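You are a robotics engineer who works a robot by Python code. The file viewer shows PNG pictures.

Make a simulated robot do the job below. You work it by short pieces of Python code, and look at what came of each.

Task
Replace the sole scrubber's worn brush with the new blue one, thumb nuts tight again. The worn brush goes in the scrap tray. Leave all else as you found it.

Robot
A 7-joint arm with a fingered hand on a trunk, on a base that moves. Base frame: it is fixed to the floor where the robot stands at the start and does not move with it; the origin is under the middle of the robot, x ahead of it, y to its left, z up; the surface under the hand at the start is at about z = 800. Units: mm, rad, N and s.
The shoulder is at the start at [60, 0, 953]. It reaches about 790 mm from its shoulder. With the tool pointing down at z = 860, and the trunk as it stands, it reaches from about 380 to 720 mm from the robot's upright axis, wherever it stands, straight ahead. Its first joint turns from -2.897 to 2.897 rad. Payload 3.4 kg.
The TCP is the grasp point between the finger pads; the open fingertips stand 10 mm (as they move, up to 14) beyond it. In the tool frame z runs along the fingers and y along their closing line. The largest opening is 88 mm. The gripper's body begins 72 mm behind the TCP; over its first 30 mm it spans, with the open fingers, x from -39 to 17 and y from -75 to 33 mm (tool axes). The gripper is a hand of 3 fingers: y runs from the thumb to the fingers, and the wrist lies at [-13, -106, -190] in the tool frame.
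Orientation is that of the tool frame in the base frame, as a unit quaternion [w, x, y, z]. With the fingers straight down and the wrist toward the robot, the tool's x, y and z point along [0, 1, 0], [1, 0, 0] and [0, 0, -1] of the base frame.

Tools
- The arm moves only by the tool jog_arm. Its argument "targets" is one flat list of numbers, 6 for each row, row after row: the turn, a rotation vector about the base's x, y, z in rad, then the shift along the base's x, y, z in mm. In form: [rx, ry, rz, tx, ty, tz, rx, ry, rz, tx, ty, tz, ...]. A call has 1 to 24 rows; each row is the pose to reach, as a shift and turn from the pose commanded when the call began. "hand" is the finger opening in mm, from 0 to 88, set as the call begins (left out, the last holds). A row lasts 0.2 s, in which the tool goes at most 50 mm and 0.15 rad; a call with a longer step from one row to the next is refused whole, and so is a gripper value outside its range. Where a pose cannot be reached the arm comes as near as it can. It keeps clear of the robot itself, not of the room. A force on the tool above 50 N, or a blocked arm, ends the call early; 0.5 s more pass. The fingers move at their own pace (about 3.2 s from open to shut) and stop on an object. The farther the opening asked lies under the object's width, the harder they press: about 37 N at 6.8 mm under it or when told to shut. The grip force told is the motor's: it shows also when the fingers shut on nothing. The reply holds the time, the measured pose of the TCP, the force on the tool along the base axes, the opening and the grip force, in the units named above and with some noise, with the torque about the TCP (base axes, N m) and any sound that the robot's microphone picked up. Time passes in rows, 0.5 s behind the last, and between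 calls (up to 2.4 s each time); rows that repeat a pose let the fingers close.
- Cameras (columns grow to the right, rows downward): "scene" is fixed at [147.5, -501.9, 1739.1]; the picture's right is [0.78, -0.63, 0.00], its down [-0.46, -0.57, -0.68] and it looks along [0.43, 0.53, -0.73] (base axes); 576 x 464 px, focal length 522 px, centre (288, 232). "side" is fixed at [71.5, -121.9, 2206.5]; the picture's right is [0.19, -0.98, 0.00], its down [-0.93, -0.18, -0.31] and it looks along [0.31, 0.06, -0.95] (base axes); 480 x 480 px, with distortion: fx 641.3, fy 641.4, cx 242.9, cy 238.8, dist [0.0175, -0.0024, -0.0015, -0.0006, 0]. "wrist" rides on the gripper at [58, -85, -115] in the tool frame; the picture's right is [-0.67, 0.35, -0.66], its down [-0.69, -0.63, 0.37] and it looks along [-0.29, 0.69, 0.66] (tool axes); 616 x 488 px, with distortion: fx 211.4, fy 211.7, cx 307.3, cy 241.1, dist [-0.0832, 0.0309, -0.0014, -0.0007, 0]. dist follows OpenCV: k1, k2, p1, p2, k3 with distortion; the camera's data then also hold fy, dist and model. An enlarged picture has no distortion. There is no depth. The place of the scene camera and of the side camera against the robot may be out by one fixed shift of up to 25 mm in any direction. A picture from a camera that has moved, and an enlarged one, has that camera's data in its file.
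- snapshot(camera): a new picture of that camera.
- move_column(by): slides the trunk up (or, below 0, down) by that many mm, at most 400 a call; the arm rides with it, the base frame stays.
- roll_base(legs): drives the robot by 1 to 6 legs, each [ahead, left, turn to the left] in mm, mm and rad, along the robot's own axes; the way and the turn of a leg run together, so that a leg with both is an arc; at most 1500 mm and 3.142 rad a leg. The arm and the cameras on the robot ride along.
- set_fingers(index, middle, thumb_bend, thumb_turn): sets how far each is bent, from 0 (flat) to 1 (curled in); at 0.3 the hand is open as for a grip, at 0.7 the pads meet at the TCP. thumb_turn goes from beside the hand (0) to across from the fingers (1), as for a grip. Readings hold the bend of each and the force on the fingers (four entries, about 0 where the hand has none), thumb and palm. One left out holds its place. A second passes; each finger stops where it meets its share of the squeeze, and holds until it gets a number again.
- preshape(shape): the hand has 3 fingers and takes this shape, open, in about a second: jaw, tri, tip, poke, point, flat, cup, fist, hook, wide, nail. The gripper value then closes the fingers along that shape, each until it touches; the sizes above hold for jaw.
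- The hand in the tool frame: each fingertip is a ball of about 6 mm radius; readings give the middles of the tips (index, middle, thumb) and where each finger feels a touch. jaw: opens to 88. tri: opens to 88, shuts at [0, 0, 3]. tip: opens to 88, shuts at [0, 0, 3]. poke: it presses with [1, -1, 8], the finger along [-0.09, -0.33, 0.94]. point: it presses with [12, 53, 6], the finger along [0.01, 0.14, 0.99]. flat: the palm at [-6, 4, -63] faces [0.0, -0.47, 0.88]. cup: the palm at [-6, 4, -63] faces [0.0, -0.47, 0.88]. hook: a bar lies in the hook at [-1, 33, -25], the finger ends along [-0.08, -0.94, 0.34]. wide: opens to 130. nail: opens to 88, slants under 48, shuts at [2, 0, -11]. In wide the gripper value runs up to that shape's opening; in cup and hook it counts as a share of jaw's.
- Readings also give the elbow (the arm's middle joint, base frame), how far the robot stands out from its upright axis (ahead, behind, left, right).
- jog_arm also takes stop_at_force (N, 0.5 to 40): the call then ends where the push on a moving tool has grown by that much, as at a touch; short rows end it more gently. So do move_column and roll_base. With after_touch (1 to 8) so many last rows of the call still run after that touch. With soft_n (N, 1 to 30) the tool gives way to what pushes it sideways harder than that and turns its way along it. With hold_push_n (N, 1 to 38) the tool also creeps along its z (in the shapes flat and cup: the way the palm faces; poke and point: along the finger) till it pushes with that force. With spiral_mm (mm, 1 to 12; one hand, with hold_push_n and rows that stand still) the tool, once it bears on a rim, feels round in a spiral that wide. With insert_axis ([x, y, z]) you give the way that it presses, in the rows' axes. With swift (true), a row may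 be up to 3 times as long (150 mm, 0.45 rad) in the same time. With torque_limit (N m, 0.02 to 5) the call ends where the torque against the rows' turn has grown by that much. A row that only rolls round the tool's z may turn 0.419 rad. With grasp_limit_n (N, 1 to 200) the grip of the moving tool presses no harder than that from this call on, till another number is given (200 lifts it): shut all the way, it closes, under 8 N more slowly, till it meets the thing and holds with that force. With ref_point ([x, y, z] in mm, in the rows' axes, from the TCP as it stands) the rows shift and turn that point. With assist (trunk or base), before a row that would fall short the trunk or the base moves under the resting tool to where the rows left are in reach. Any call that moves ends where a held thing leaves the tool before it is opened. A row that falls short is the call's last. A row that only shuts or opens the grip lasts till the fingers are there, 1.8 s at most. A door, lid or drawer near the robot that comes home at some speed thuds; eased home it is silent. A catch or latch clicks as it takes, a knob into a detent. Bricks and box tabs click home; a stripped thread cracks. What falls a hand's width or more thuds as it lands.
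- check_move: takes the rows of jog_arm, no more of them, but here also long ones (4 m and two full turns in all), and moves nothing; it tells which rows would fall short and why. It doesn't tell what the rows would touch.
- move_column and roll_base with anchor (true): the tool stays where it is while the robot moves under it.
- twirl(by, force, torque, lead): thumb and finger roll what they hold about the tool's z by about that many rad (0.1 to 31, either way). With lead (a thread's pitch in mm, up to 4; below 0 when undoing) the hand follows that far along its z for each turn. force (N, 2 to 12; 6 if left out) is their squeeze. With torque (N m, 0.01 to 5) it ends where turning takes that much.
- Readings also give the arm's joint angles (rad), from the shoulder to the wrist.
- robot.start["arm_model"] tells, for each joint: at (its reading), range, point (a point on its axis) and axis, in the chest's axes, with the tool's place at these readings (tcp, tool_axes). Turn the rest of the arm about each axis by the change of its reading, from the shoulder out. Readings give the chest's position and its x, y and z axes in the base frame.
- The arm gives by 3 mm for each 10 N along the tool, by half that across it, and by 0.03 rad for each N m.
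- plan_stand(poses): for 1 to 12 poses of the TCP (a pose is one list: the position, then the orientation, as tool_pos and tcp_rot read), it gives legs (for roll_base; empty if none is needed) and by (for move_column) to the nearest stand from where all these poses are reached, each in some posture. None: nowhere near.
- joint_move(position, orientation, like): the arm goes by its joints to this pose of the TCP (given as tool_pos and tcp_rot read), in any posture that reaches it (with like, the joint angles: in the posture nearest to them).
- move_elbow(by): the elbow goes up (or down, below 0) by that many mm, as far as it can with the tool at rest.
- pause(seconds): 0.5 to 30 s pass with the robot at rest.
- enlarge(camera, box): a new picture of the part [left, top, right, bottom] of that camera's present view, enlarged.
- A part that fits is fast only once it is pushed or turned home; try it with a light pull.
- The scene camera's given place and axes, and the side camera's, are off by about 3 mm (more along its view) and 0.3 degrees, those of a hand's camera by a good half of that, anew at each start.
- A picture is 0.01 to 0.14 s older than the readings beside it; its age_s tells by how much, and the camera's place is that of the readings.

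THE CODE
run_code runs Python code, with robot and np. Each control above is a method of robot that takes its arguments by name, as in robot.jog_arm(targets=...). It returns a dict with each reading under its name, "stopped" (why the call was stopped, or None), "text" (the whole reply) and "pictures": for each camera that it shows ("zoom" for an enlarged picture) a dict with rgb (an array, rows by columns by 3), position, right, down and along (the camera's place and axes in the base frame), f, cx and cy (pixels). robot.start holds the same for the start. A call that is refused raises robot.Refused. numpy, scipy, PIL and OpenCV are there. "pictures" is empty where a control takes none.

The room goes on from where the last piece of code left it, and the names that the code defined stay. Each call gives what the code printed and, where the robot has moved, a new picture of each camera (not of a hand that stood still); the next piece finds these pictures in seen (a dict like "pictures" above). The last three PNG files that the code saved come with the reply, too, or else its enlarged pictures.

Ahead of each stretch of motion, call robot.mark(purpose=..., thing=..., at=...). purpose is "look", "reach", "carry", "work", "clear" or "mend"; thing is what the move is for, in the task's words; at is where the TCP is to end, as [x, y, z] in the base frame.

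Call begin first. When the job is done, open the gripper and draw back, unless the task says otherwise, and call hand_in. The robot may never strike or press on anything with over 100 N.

Request:
begin()

```text
The code runs in /workdir/runs/start0.
t: 0.0
tool_pos: [317.9, -244.1, 1095.5]
tcp_rot: [0.0, 0.707, 0.707, 0.001]
force: [0.4, -0.1, 0.4]
moment: [0.02, -0.01, -0.01]
grip_width: 87.5
gripper_force: 0.0
shape: jaw
bend: [0.3, 0.3, 0.3, 0.97]
finger forces: [0.1, 0.0, 0.0, 0.0, 0.0, 0.0]
fingertips: [[5.0, 49.2, 1.4], [-9.3, 50.2, 3.7], [-0.5, -50.1, 0.6]]
joint angles: [1.208, -0.15, 0.15, 1.604, 0.586, 1.367, -1.082]
elbow: [59.2, 9.7, 1214.9]
trunk travel left (down, up): [-426.0, 164.0]
robot x, y, heading: [1.9, 0.4, 0.001]
stands out: [383.0, 245.0, 242.0, 305.0]
chest position: [-0.4, 0.2, 953.1]
chest axes: [[1.0, 0.0, 0.0007], [0.0, 1.0, -0.0002], [-0.0007, 0.0002, 1.0]]
at 0 s; pictures: scene, wrist, side
```

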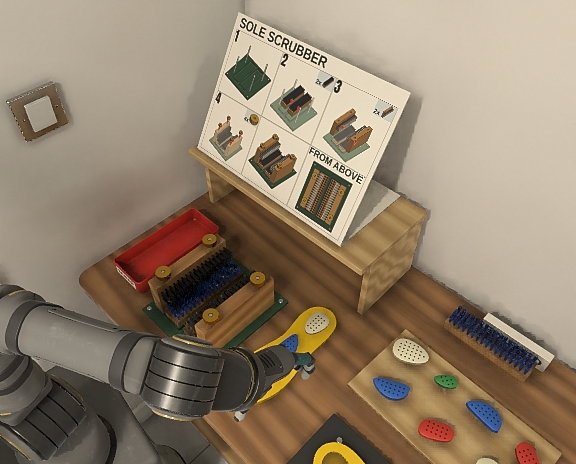

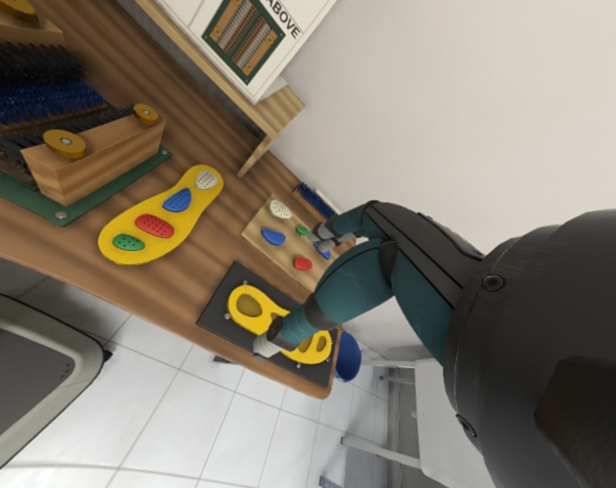

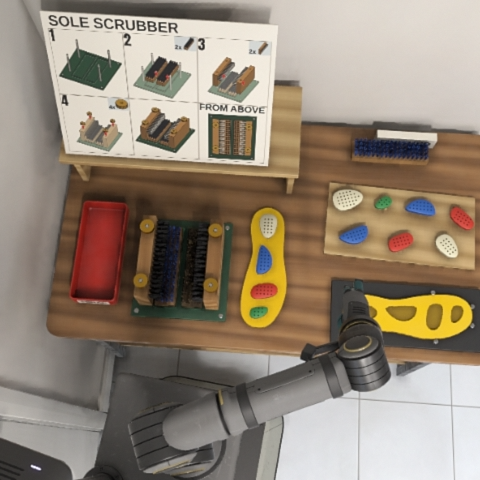

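```python
from PIL import Image
import json
def save(p,name):
    Image.fromarray(np.asarray(p['rgb']).astype(np.uint8)).save(name)
print(robot.start.keys())
print(robot.start['arm_model'])
for k,v in robot.start['pictures'].items():
    print(k,{a:b for a,b in v.items() if a!='rgb'})
r=robot.enlarge(camera='side',box=[35,5,285,175]); save(r['pictures']['zoom'],'a.png'); print(r['pictures']['zoom']['rgb'].shape)
r=robot.enlarge(camera='side',box=[120,205,245,330]); save(r['pictures']['zoom'],'b.png')
r=robot.enlarge(camera='scene',box=[135,220,300,360]); save(r['pictures']['zoom'],'c.png')
print({a:b for a,b in r['pictures']['zoom'].items() if a!='rgb'})
```

```text
dict_keys(['stopped', 'text', 't', 'tool_pos', 'tcp_rot', 'force', 'moment', 'grip_width', 'gripper_force', 'shape', 'bend', 'finger forces', 'fingertips', 'joint angles', 'elbow', 'trunk travel left (down, up)', 'robot x, y, heading', 'stands out', 'chest position', 'chest axes', 'pictures', 'arm_model'])
{'at': [1.20724, -0.1501, 0.1508, 1.60361, 0.58678, 1.36694, -1.08141], 'range': [[-2.86234, 2.86234], [-1.46608, 2.05949], [-2.56563, 2.56563], [0.03491, 2.56563], [-2.86234, 2.86234], [-2.00713, 2.00713], [-3.00197, 3.00197]], 'point': [[60.5, -0.2, -153.2], [60.6, -0.2, 0.3], [56.5, 10.7, 77.6], [63.7, 6.6, 262.8], [111.1, -75.5, 308.3], [214.5, -258.1, 332.5], [256.6, -258.0, 276.6]], 'axis': [[-0.0007, 0.0002, -1.0], [0.9346, 0.3556, -0.0005], [-0.0525, 0.1395, 0.9888], [0.8712, 0.4904, -0.0229], [0.4896, -0.8644, 0.1148], [0.7052, 0.47, 0.5308], [0.6012, 0.0003, -0.7991]], 'slides': [False, False, False, False, False, False, False], 'tcp': [320.3, -245.3, 142.6], 'tool_axes': [[-0.0001, 1.0, 0.0003], [1.0, 0.0001, -0.0007], [-0.0007, 0.0003, -1.0]]}
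scene {'position': array([ 147.5, -501.9, 1739.1]), 'right': array([ 0.7781, -0.6282,  0.    ]), 'down': array([-0.4609, -0.5708, -0.6795]), 'along': array([ 0.4268,  0.5287, -0.7337]), 'f': 522.4, 'cx': 288.0, 'cy': 232.0, 'age_s': 0.136}
wrist {'position': array([ 233.9, -188.1, 1210.5]), 'right': array([ 0.3482, -0.67  ,  0.6556]), 'down': array([-0.6295, -0.6854, -0.3661]), 'along': array([ 0.6946, -0.2852, -0.6604]), 'f': 211.4, 'cx': 307.3, 'cy': 241.1, 'fy': 211.7, 'dist': array([-0.0832,  0.0309, -0.0014, -0.0007,  0.    ]), 'model': 'radial', 'age_s': 0.133}
side {'position': array([  71.5, -121.9, 2206.5]), 'right': array([ 0.1909, -0.9816,  0.    ]), 'down': array([-0.9329, -0.1814, -0.311 ]), 'along': array([ 0.3053,  0.0594, -0.9504]), 'f': 641.3, 'cx': 242.9, 'cy': 238.8, 'fy': 641.4, 'dist': array([ 0.0175, -0.0024, -0.0015, -0.0006,  0.    ]), 'model': 'radial', 'age_s': 0.106}
(480, 480, 3)
{'position': array([ 147.5, -501.9, 1739.1]), 'right': array([ 0.7781, -0.6282,  0.    ]), 'down': array([-0.4609, -0.5708, -0.6795]), 'along': array([ 0.4268,  0.5287, -0.7337]), 'f': 1731.4, 'cx': 521.7, 'cy': 39.8, 'age_s': 0.136}
at 0 s; pictures: a.png, b.png, c.png
```

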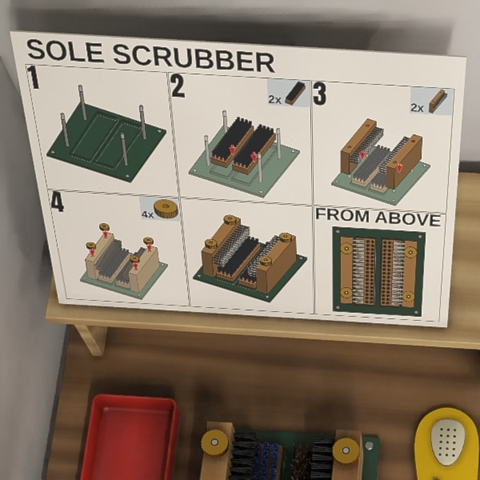

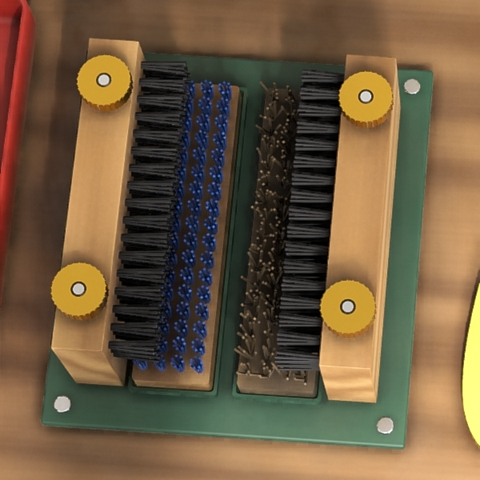

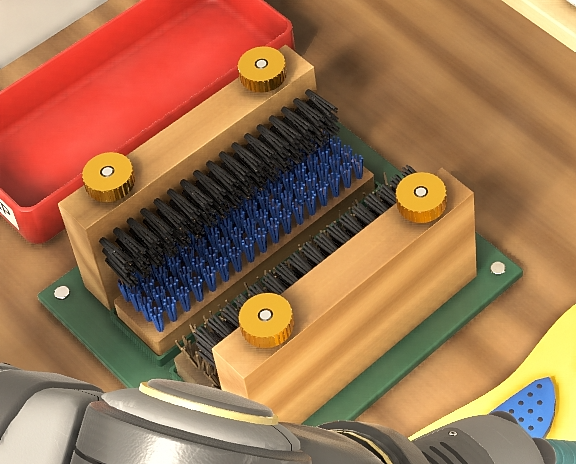

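```python
def Z(cam,box,name=None,scale=2):
    p=robot.enlarge(camera=cam,box=box)['pictures']['zoom']
    if name:
        im=Image.fromarray(np.asarray(p['rgb']).astype(np.uint8))
        im=im.resize((im.width*scale,im.height*scale),Image.LANCZOS); im.save(name)
    return p
Z('side',[115,25,200,110],'a.png')
Z('side',[195,25,280,110],'b.png')
Z('side',[190,90,275,175],'c.png')
```

```text
at 0 s; pictures: a.png, b.png, c.png
```

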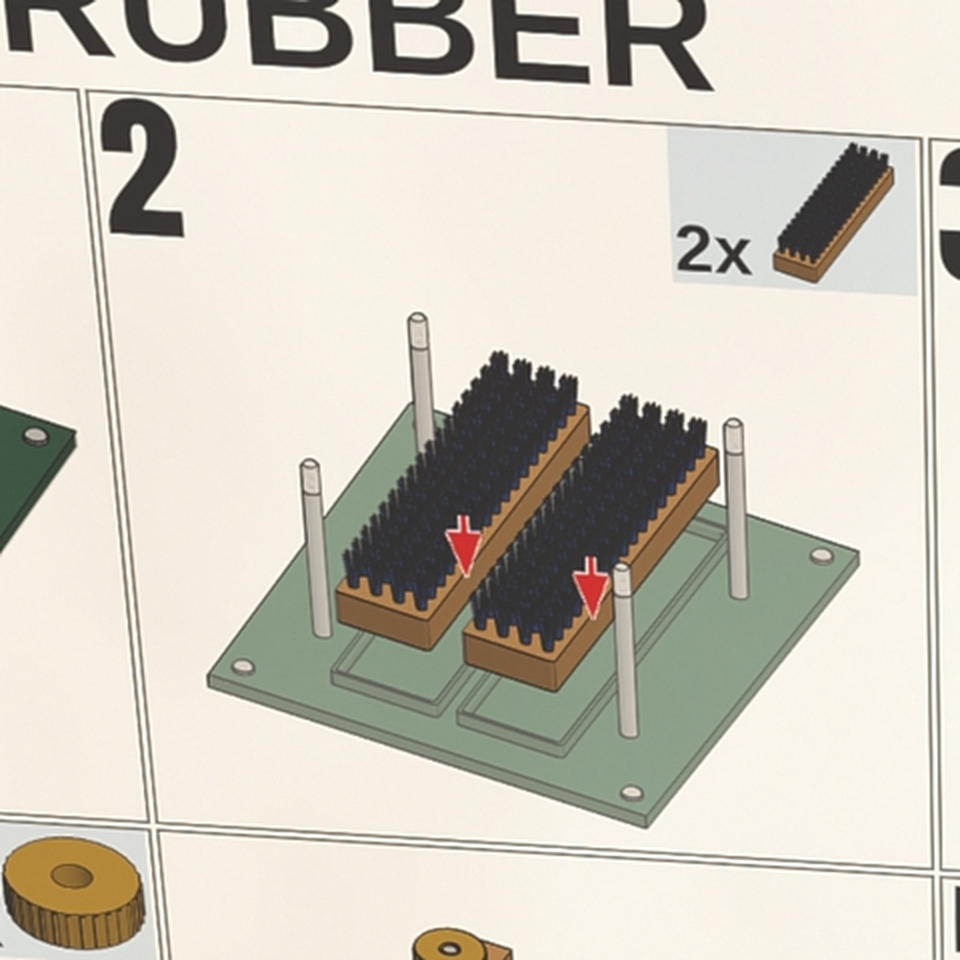

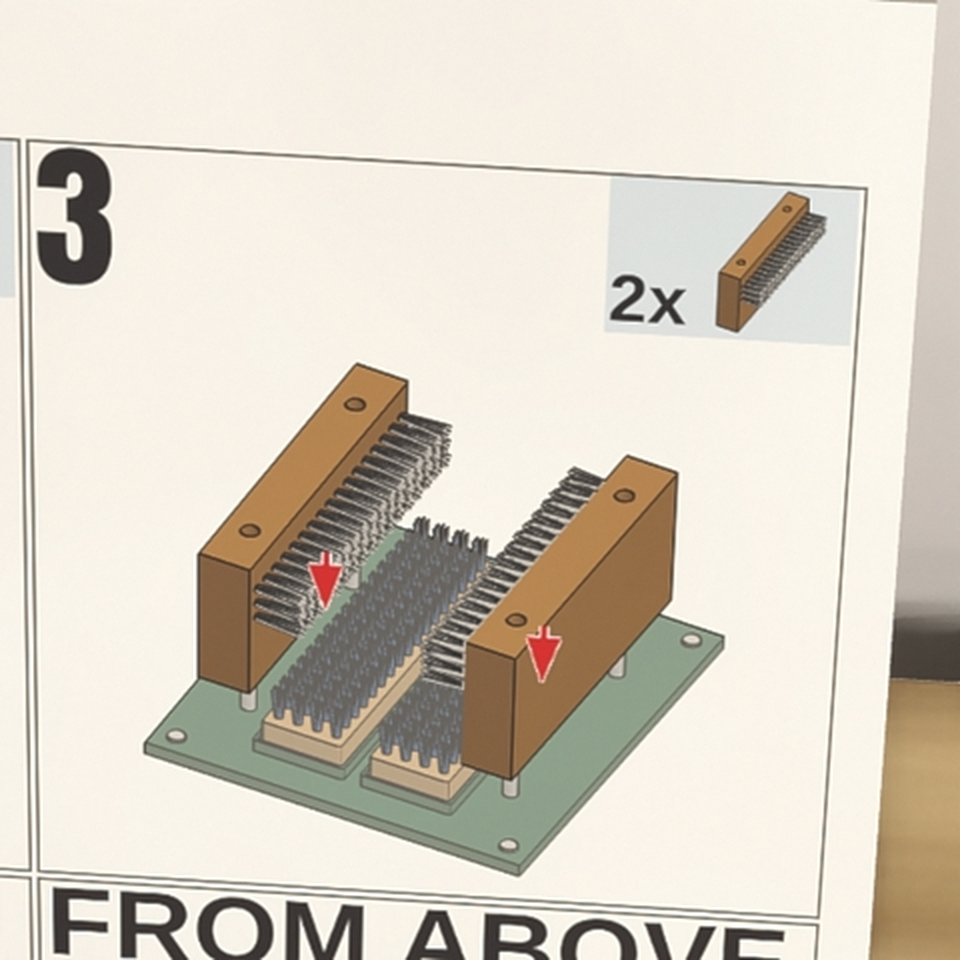

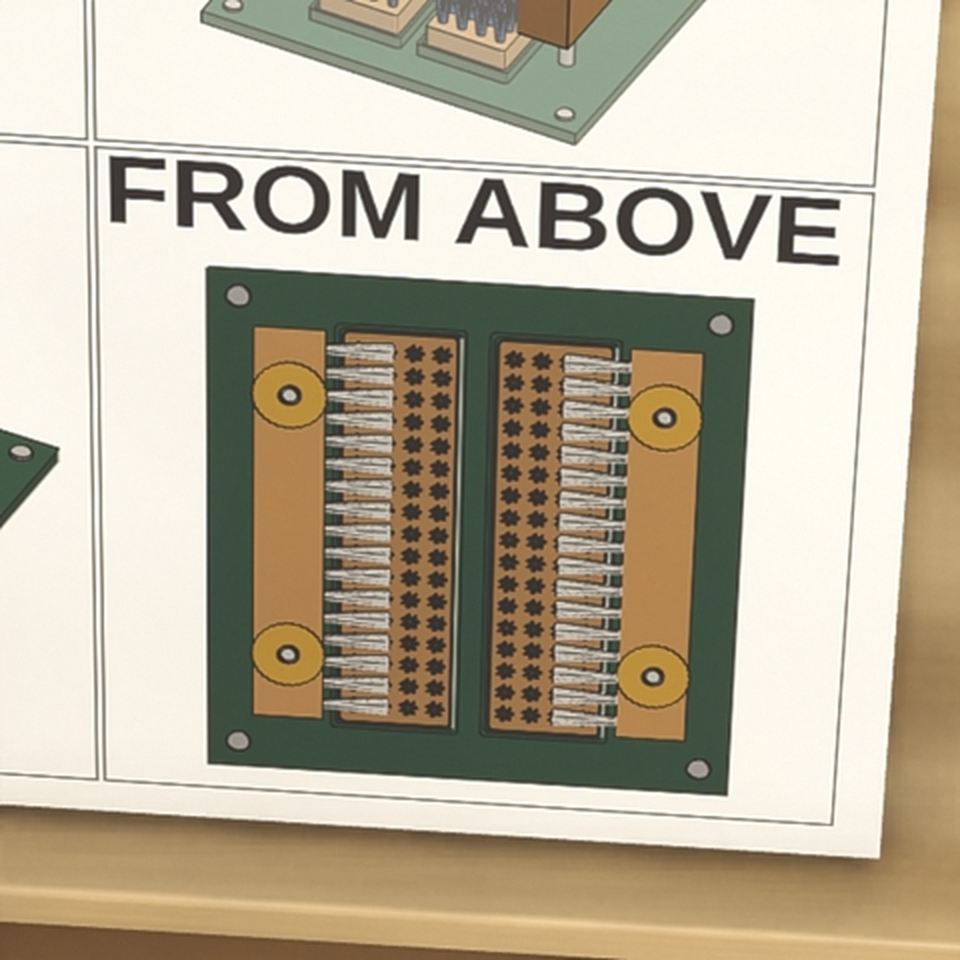

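```python
nb_side=Z('side',[345,100,445,200],'a.png')
nb_scene=Z('scene',[435,290,565,395],'b.png')
tr_scene=Z('scene',[100,190,240,303],'c.png')
```

```text
at 0 s; pictures: a.png, b.png, c.png
```

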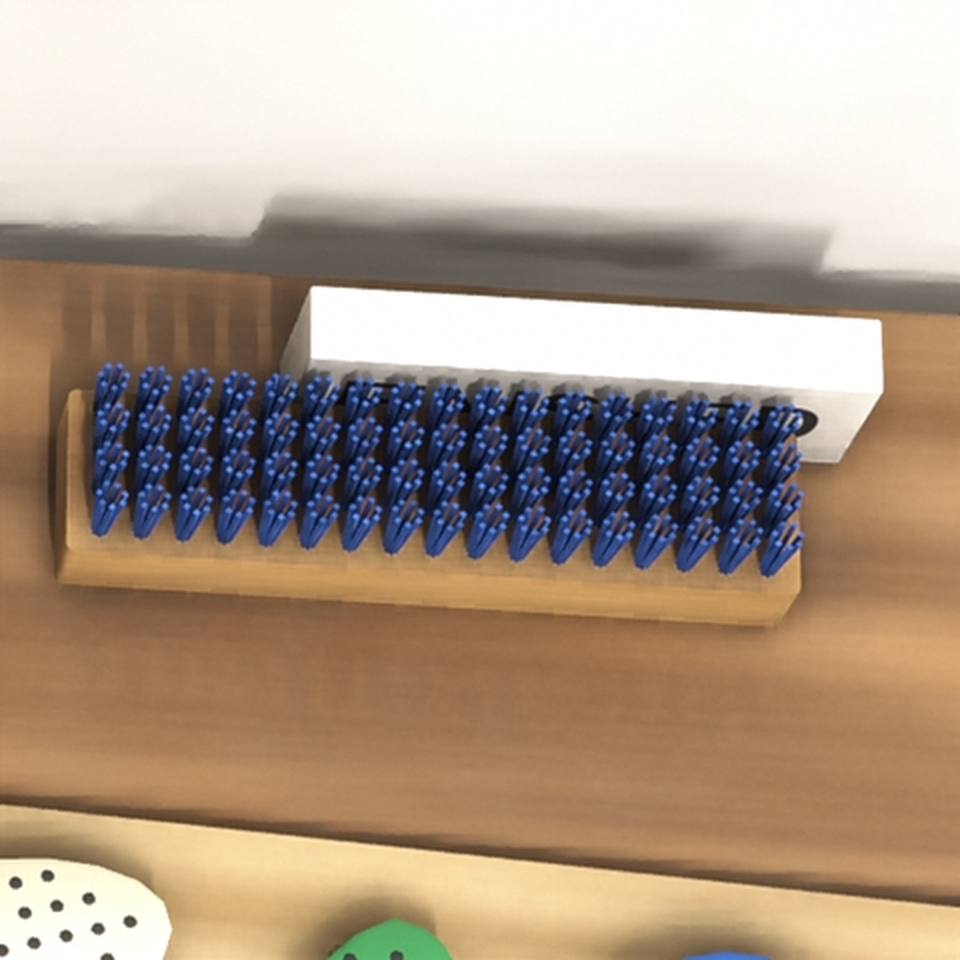

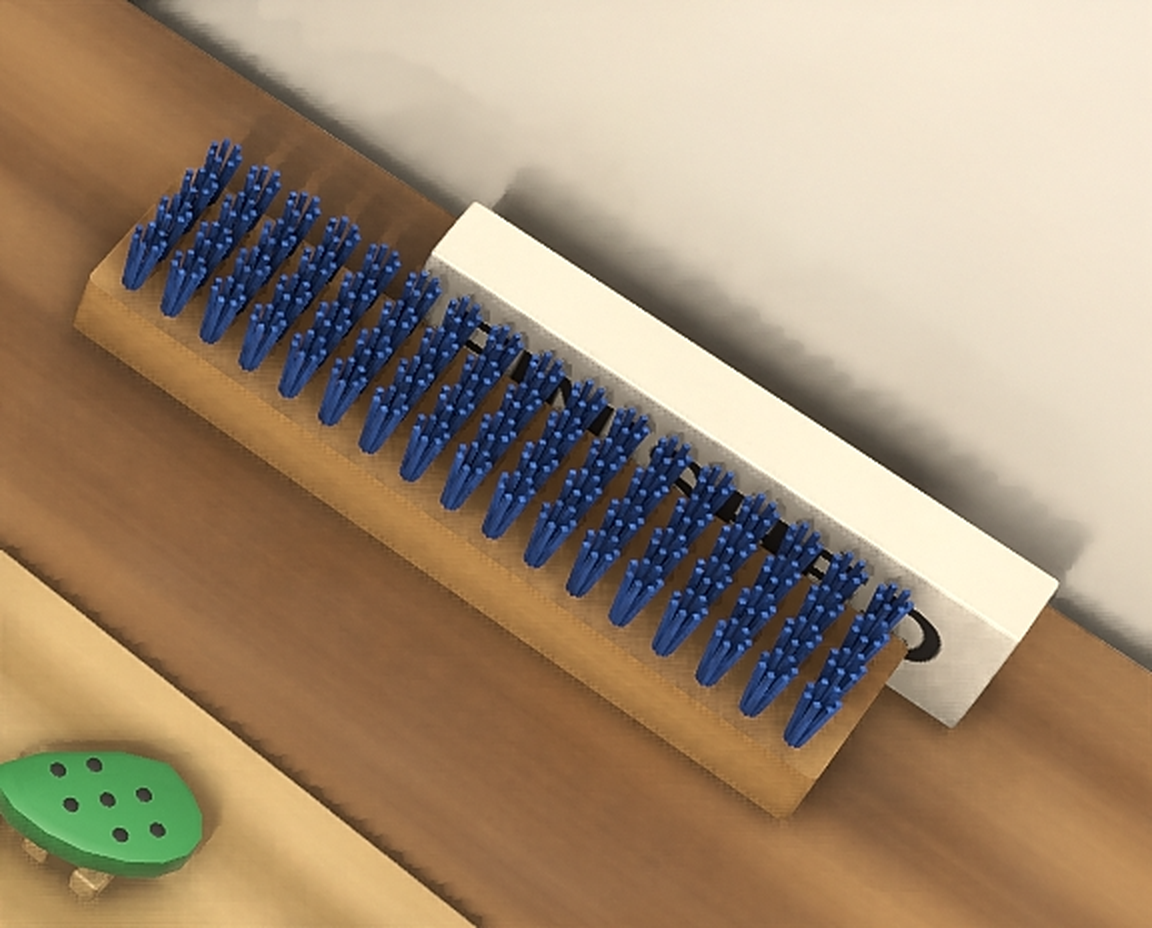

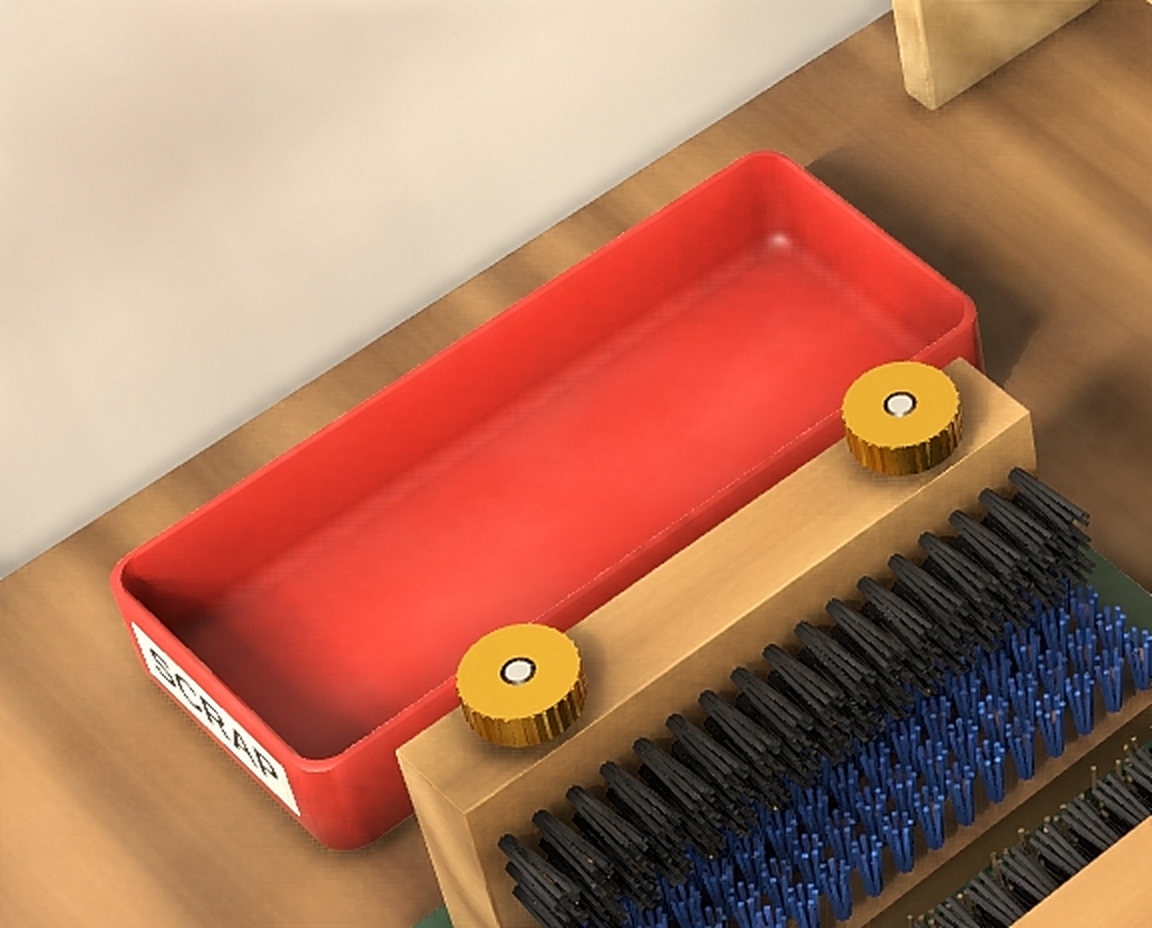

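```python
import cv2
from scipy.spatial.transform import Rotation as Rot
from scipy.optimize import least_squares
np.set_printoptions(precision=3,suppress=True,linewidth=150)
def ray(p,u,v):
    if 'dist' in p and p.get('dist') is not None:
        K=np.array([[p['f'],0,p['cx']],[0,p.get('fy',p['f']),p['cy']],[0,0,1]])
        x,y=cv2.undistortPointsIter(np.array([[[u,v]]],float),K,np.array(p['dist'],float),None,None,(3,100,1e-9))[0,0]
    else:
        x=(u-p['cx'])/p['f']; y=(v-p['cy'])/p.get('fy',p['f'])
    d=np.array(p['along'])+x*np.array(p['right'])+y*np.array(p['down'])
    return np.array(p['position'],float),d/np.linalg.norm(d)
def proj(p,X):
    X=np.atleast_2d(np.array(X,float))-p['position']
    c=np.stack([X@p['right'],X@p['down'],X@p['along']],1)
    x=c[:,0]/c[:,2];y=c[:,1]/c[:,2]
    if p.get('dist') is not None:
        k1,k2,p1,p2,k3=p['dist'];r2=x*x+y*y;g=1+k1*r2+k2*r2*r2
        x,y=x*g+2*p1*x*y+p2*(r2+2*x*x),y*g+p1*(r2+2*y*y)+2*p2*x*y
    return np.stack([x*p['f']+p['cx'],y*p.get('fy',p['f'])+p['cy']],1).squeeze()
def tri(rays):
    A=np.zeros((3,3));b=np.zeros(3)
    for o,d in rays:
        M=np.eye(3)-np.outer(d,d);A+=M;b+=M@o
    X=np.linalg.solve(A,b)
    return X,[float(np.linalg.norm(np.cross(X-o,d))) for o,d in rays]
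def onz(p,u,v,z):
    o,d=ray(p,u,v);return o+d*(z-o[2])/d[2]
s_side=Z('side',[125,210,240,325],'a.png')
s_scene=Z('scene',[138,225,298,354],'b.png')
s_wr=Z('wrist',[0,70,200,229],'c.png')
for p in (s_side,s_scene,s_wr): print(p['rgb'].shape,{a:b for a,b in p.items() if a!='rgb'})
```

```text
(480, 480, 3) {'position': array([  71.5, -121.9, 2206.5]), 'right': array([ 0.191, -0.982,  0.   ]), 'down': array([-0.933, -0.181, -0.311]), 'along': array([ 0.305,  0.059, -0.95 ]), 'f': 2677.1, 'cx': 491.9, 'cy': 120.1, 'age_s': 0.106}
(464, 576, 3) {'position': array([ 147.5, -501.9, 1739.1]), 'right': array([ 0.778, -0.628,  0.   ]), 'down': array([-0.461, -0.571, -0.679]), 'along': array([ 0.427,  0.529, -0.734]), 'f': 1879.0, 'cx': 539.8, 'cy': 25.2, 'age_s': 0.136}
(488, 616, 3) {'position': array([ 233.9, -188.1, 1210.5]), 'right': array([ 0.348, -0.67 ,  0.656]), 'down': array([-0.629, -0.685, -0.366]), 'along': array([ 0.695, -0.285, -0.66 ]), 'f': 615.2, 'cx': 927.1, 'cy': 521.8, 'age_s': 0.133}
at 0 s; pictures: a.png, b.png, c.png
```

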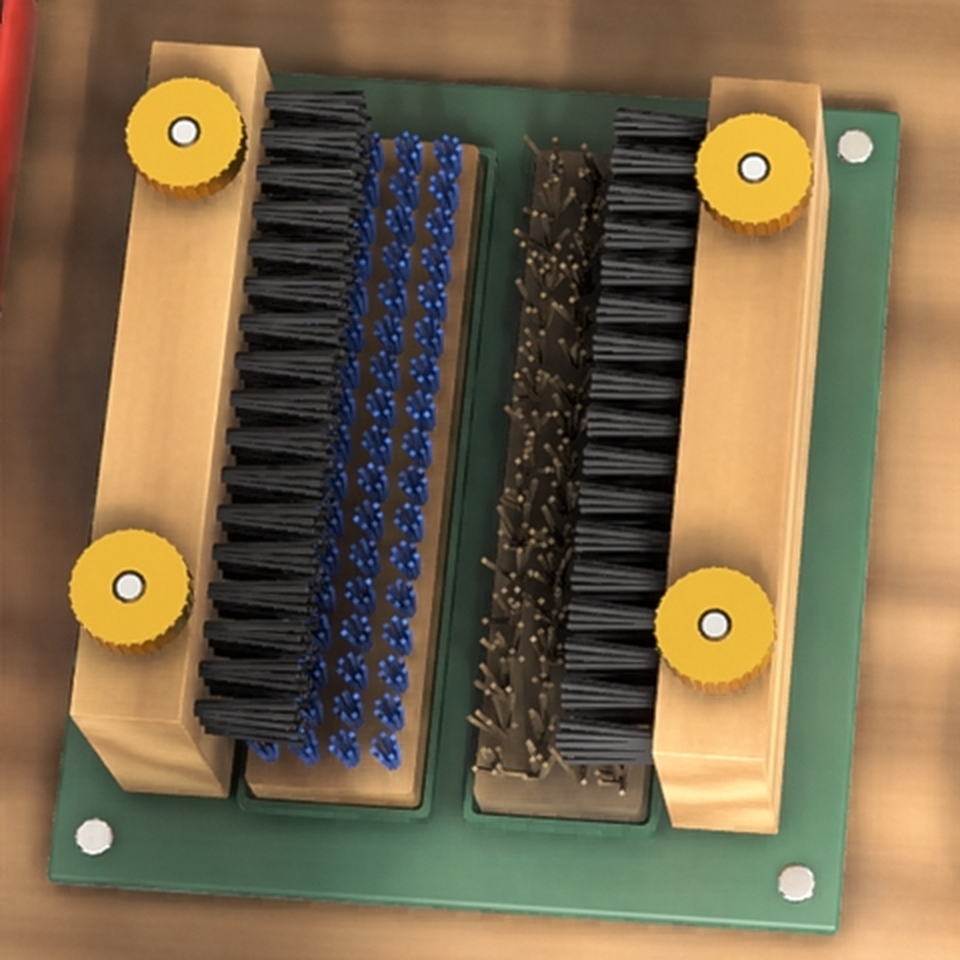

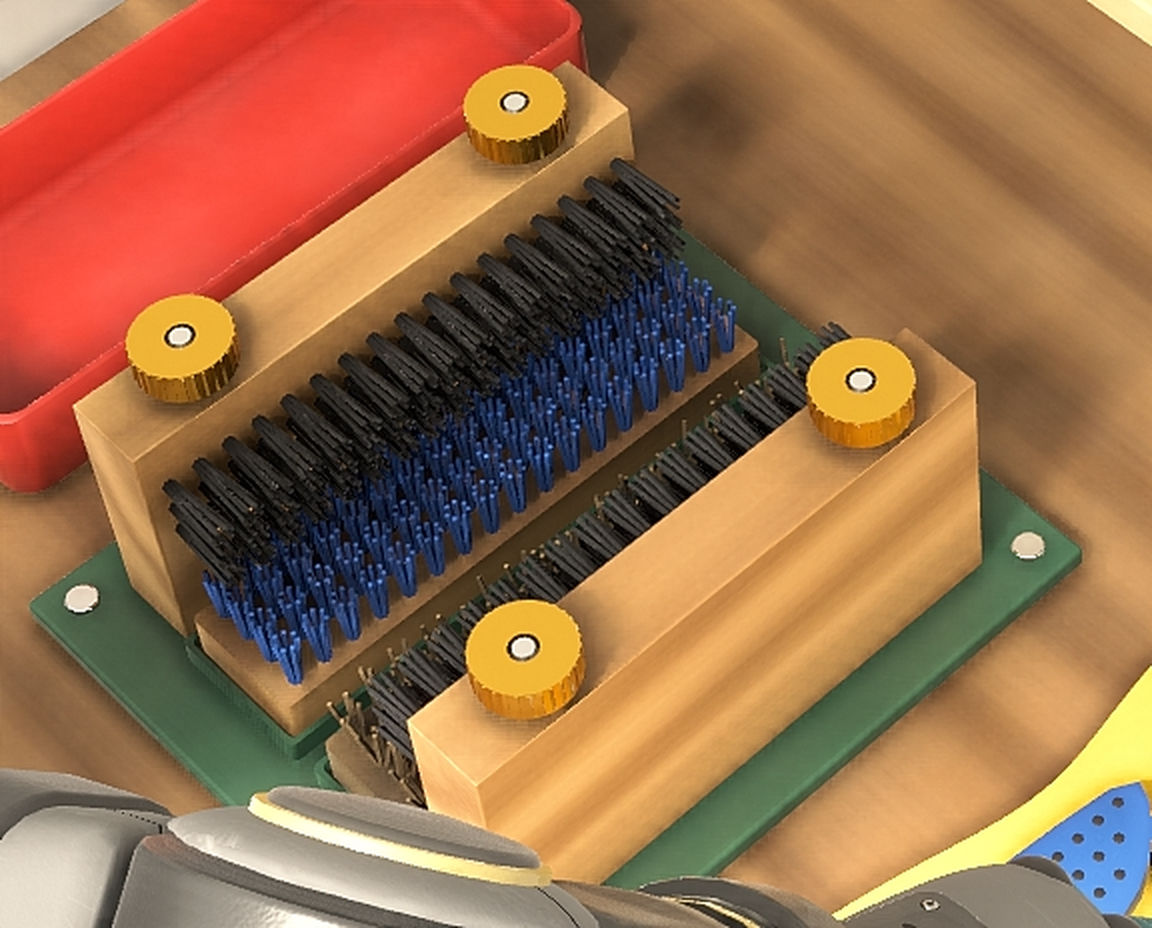

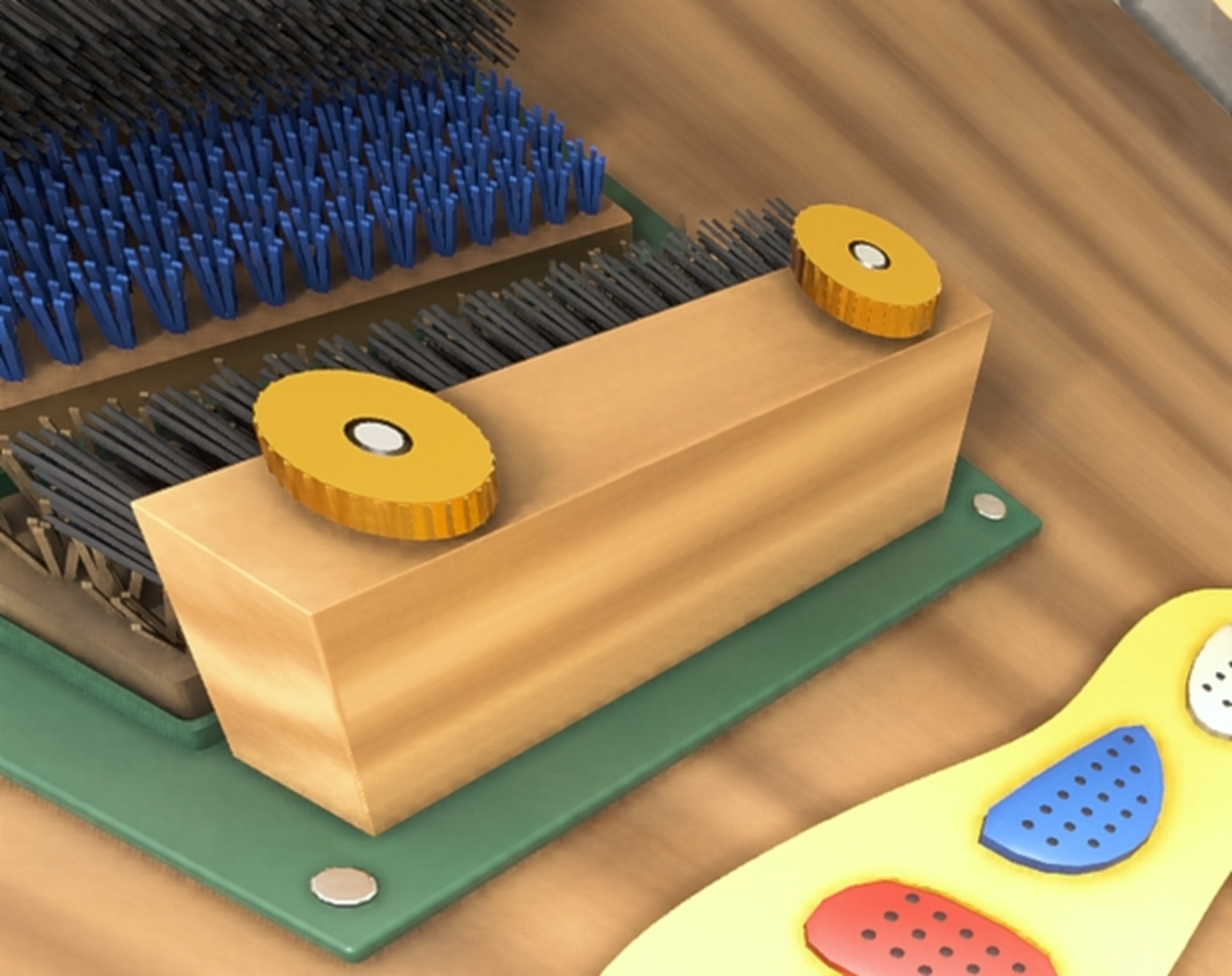

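```python
pts={
'RN':{'side':(715,624),'scene':(524,647),'wr':(379,436)},
'RF':{'side':(753,168),'scene':(861,379),'wr':(869,254)},
'LN':{'side':(128.5,586),'scene':(180,335)},
'LF':{'side':(184,131),'scene':(514,102)},
'blkNR':{'side':(767,757),'scene':(479,784),'wr':(314,613)},
'blkNL':{'side':(654,750),'scene':(408,720),'wr':(133,502)},
'blkFR':{'side':(821,84),'scene':(976,381),'wr':(993,311)},
'blkFL':{'side':(713,77),'scene':(906,328)},
'blkNRb':{'side':(777,833),'wr':(375,836)},
'blkNLb':{'side':(671,826),'wr':(237,757)},
'blkFRb':{'scene':(981,565),'wr':(944,511)},
'scrFR':{'side':(855,146),'scene':(1028,544),'wr':(990,505)},
'scrNR':{'side':(796,883),'wr':(343,885)},
'scrNL':{'side':(93,836),'scene':(81,597)},
'plFR':{'side':(899,114),'scene':(1081,552),'wr':(1041,522)},
'LblkNR':{'side':(181,721),'scene':(134,460)},
'LblkNL':{'side':(71,714),'scene':(74,405)},
'LblkFR':{'side':(260,48),'scene':(629,108)},
}
cams={'side':s_side,'scene':s_scene,'wr':s_wr}
for k,v in pts.items():
    rs={c:ray(cams[c],u/2,w/2) for c,(u,w) in v.items()}
    out=k.ljust(8)
    if 'side' in rs and 'scene' in rs:
        X,e=tri([rs['side'],rs['scene']]);out+=f" ss {X.round(1)} {np.round(e,1)}"
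    if 'wr' in rs:
        X,e=tri(list(rs.values()));out+=f" all {X.round(1)} {np.round(e,1)}"
    print(out)
Z('side',[310,260,390,340],'a.png')
Z('scene',[220,335,330,424],'b.png')
Z('wrist',[230,190,440,356],'c.png')
```

```text
RN       ss [371.9   2.6 939.3] [2.2 2.2] all [371.9   5.8 927.6] [2.  6.1 6. ]
RF       ss [488.5  17.1 940.3] [2.5 2.5] all [492.2  23.8 921.1] [4.2 7.5 6.8]
LN       ss [354.1 144.9 940.2] [2.6 2.6]
LF       ss [470.7 159.  940.9] [2.5 2.5]
blkNR    ss [345.1 -15.2 924.5] [2.2 2.2] all [344.1 -13.3 916.1] [1.2 5.5 5.7]
blkNL    ss [341.5  12.3 923.8] [2. 2.] all [341.   14.4 914.3] [1.2 5.6 5.6]
blkFR    ss [518.6   6.3 925.9] [2.6 2.6] all [523.5  13.7 904.5] [4.8 7.8 7.1]
blkFL    ss [515.6  33.8 924.5] [2.5 2.5]
blkNRb   all [341.4 -13.5 829. ] [2.3 2.3]
blkNLb   all [339.   14.4 824.9] [2.1 2.1]
blkFRb   all [544.2  35.9 781. ] [3. 3.]
scrFR    ss [532.2   2.1 842.1] [2.7 2.7] all [536.4   8.7 821.5] [4.3 7.6 7.1]
scrNR    all [328.9 -21.4 832.4] [2.2 2.2]
scrNL    ss [309.7 159.  840.6] [2.8 2.8]
plFR     ss [544.6  -7.3 837.8] [2.4 2.4] all [549.1  -0.6 816.9] [4.6 7.2 7.1]
LblkNR   ss [326.9 127.3 924.9] [2.7 2.7]
LblkNL   ss [323.6 154.3 924.5] [2.7 2.7]
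LblkFR   ss [501.3 148.6 925.7] [2.9 2.9]
at 0 s; pictures: a.png, b.png, c.png
```

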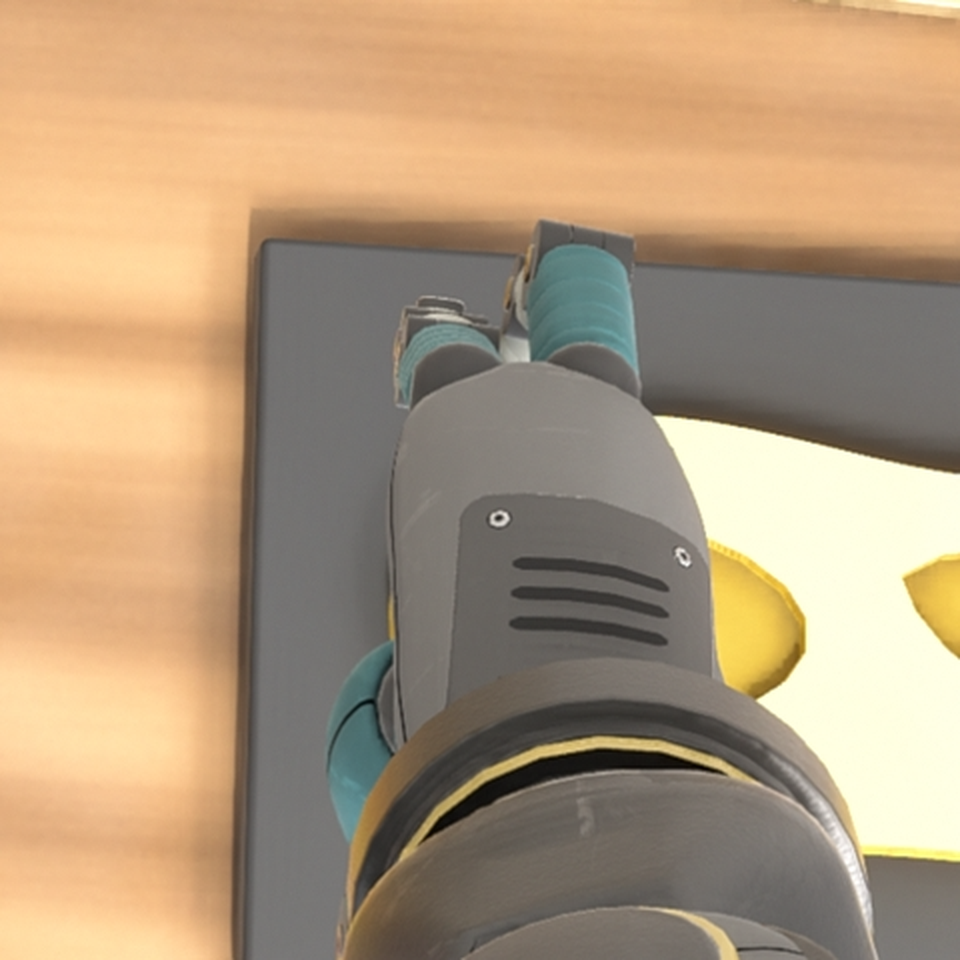

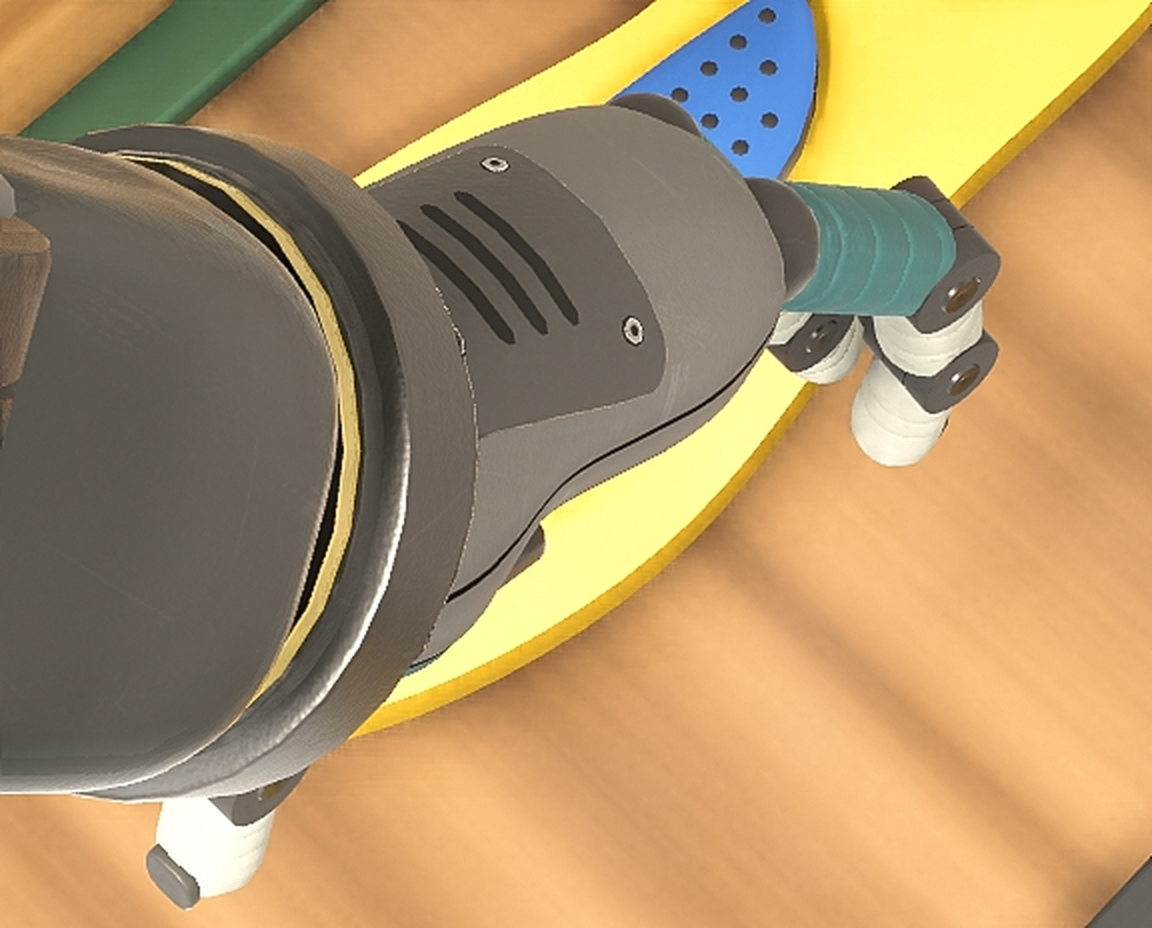

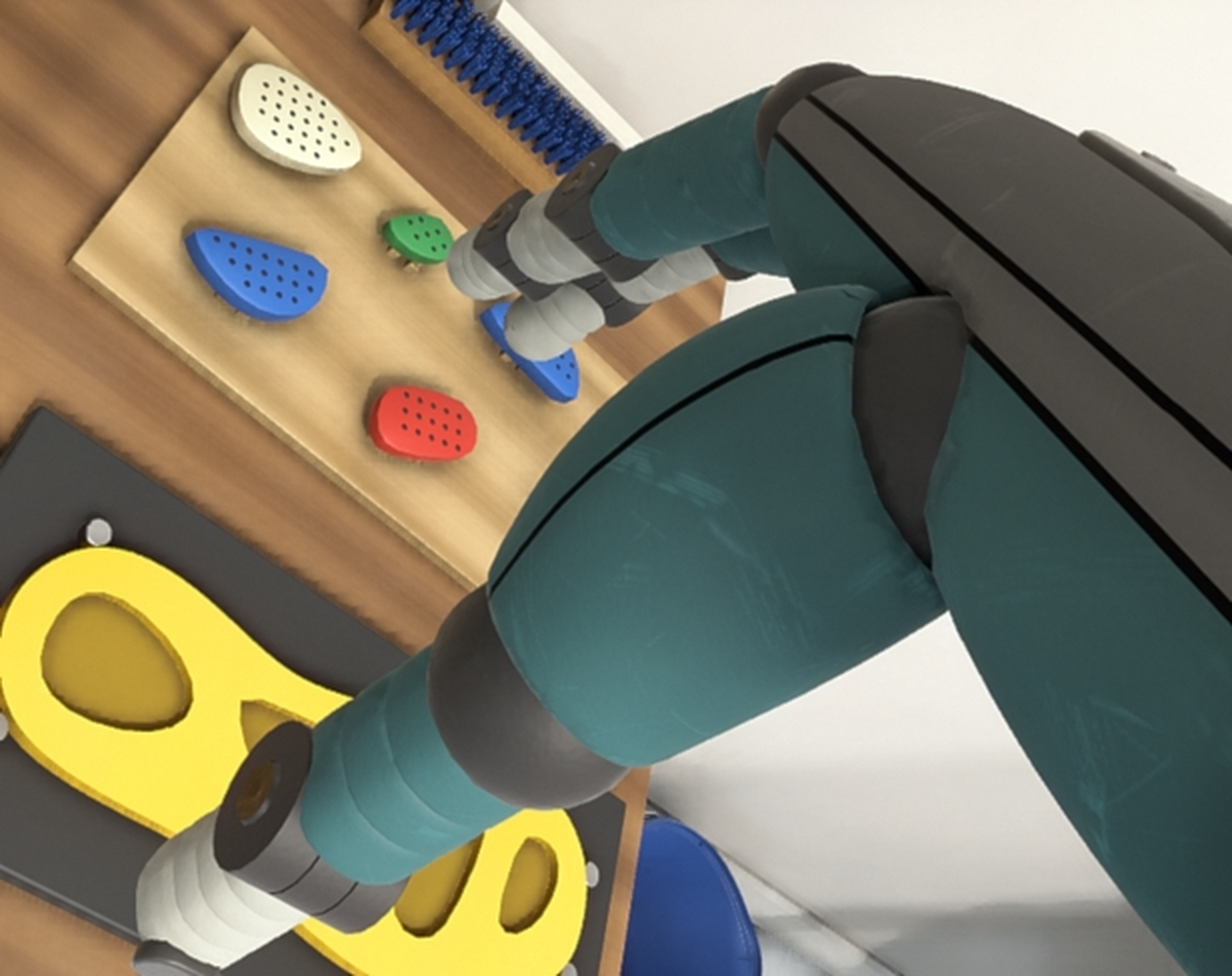

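```python
h_side=Z('side',[310,260,390,340])
h_scene=Z('scene',[220,335,330,424])
h_wr=Z('wrist',[230,190,440,356])
b_side=Z('side',[318,175,478,335],'a.png')
b_scene=Z('scene',[325,315,510,464],'b.png')
i_wr=Z('wrist',[85,155,245,282],'c.png')
```

```text
at 0 s; pictures: a.png, b.png, c.png
```

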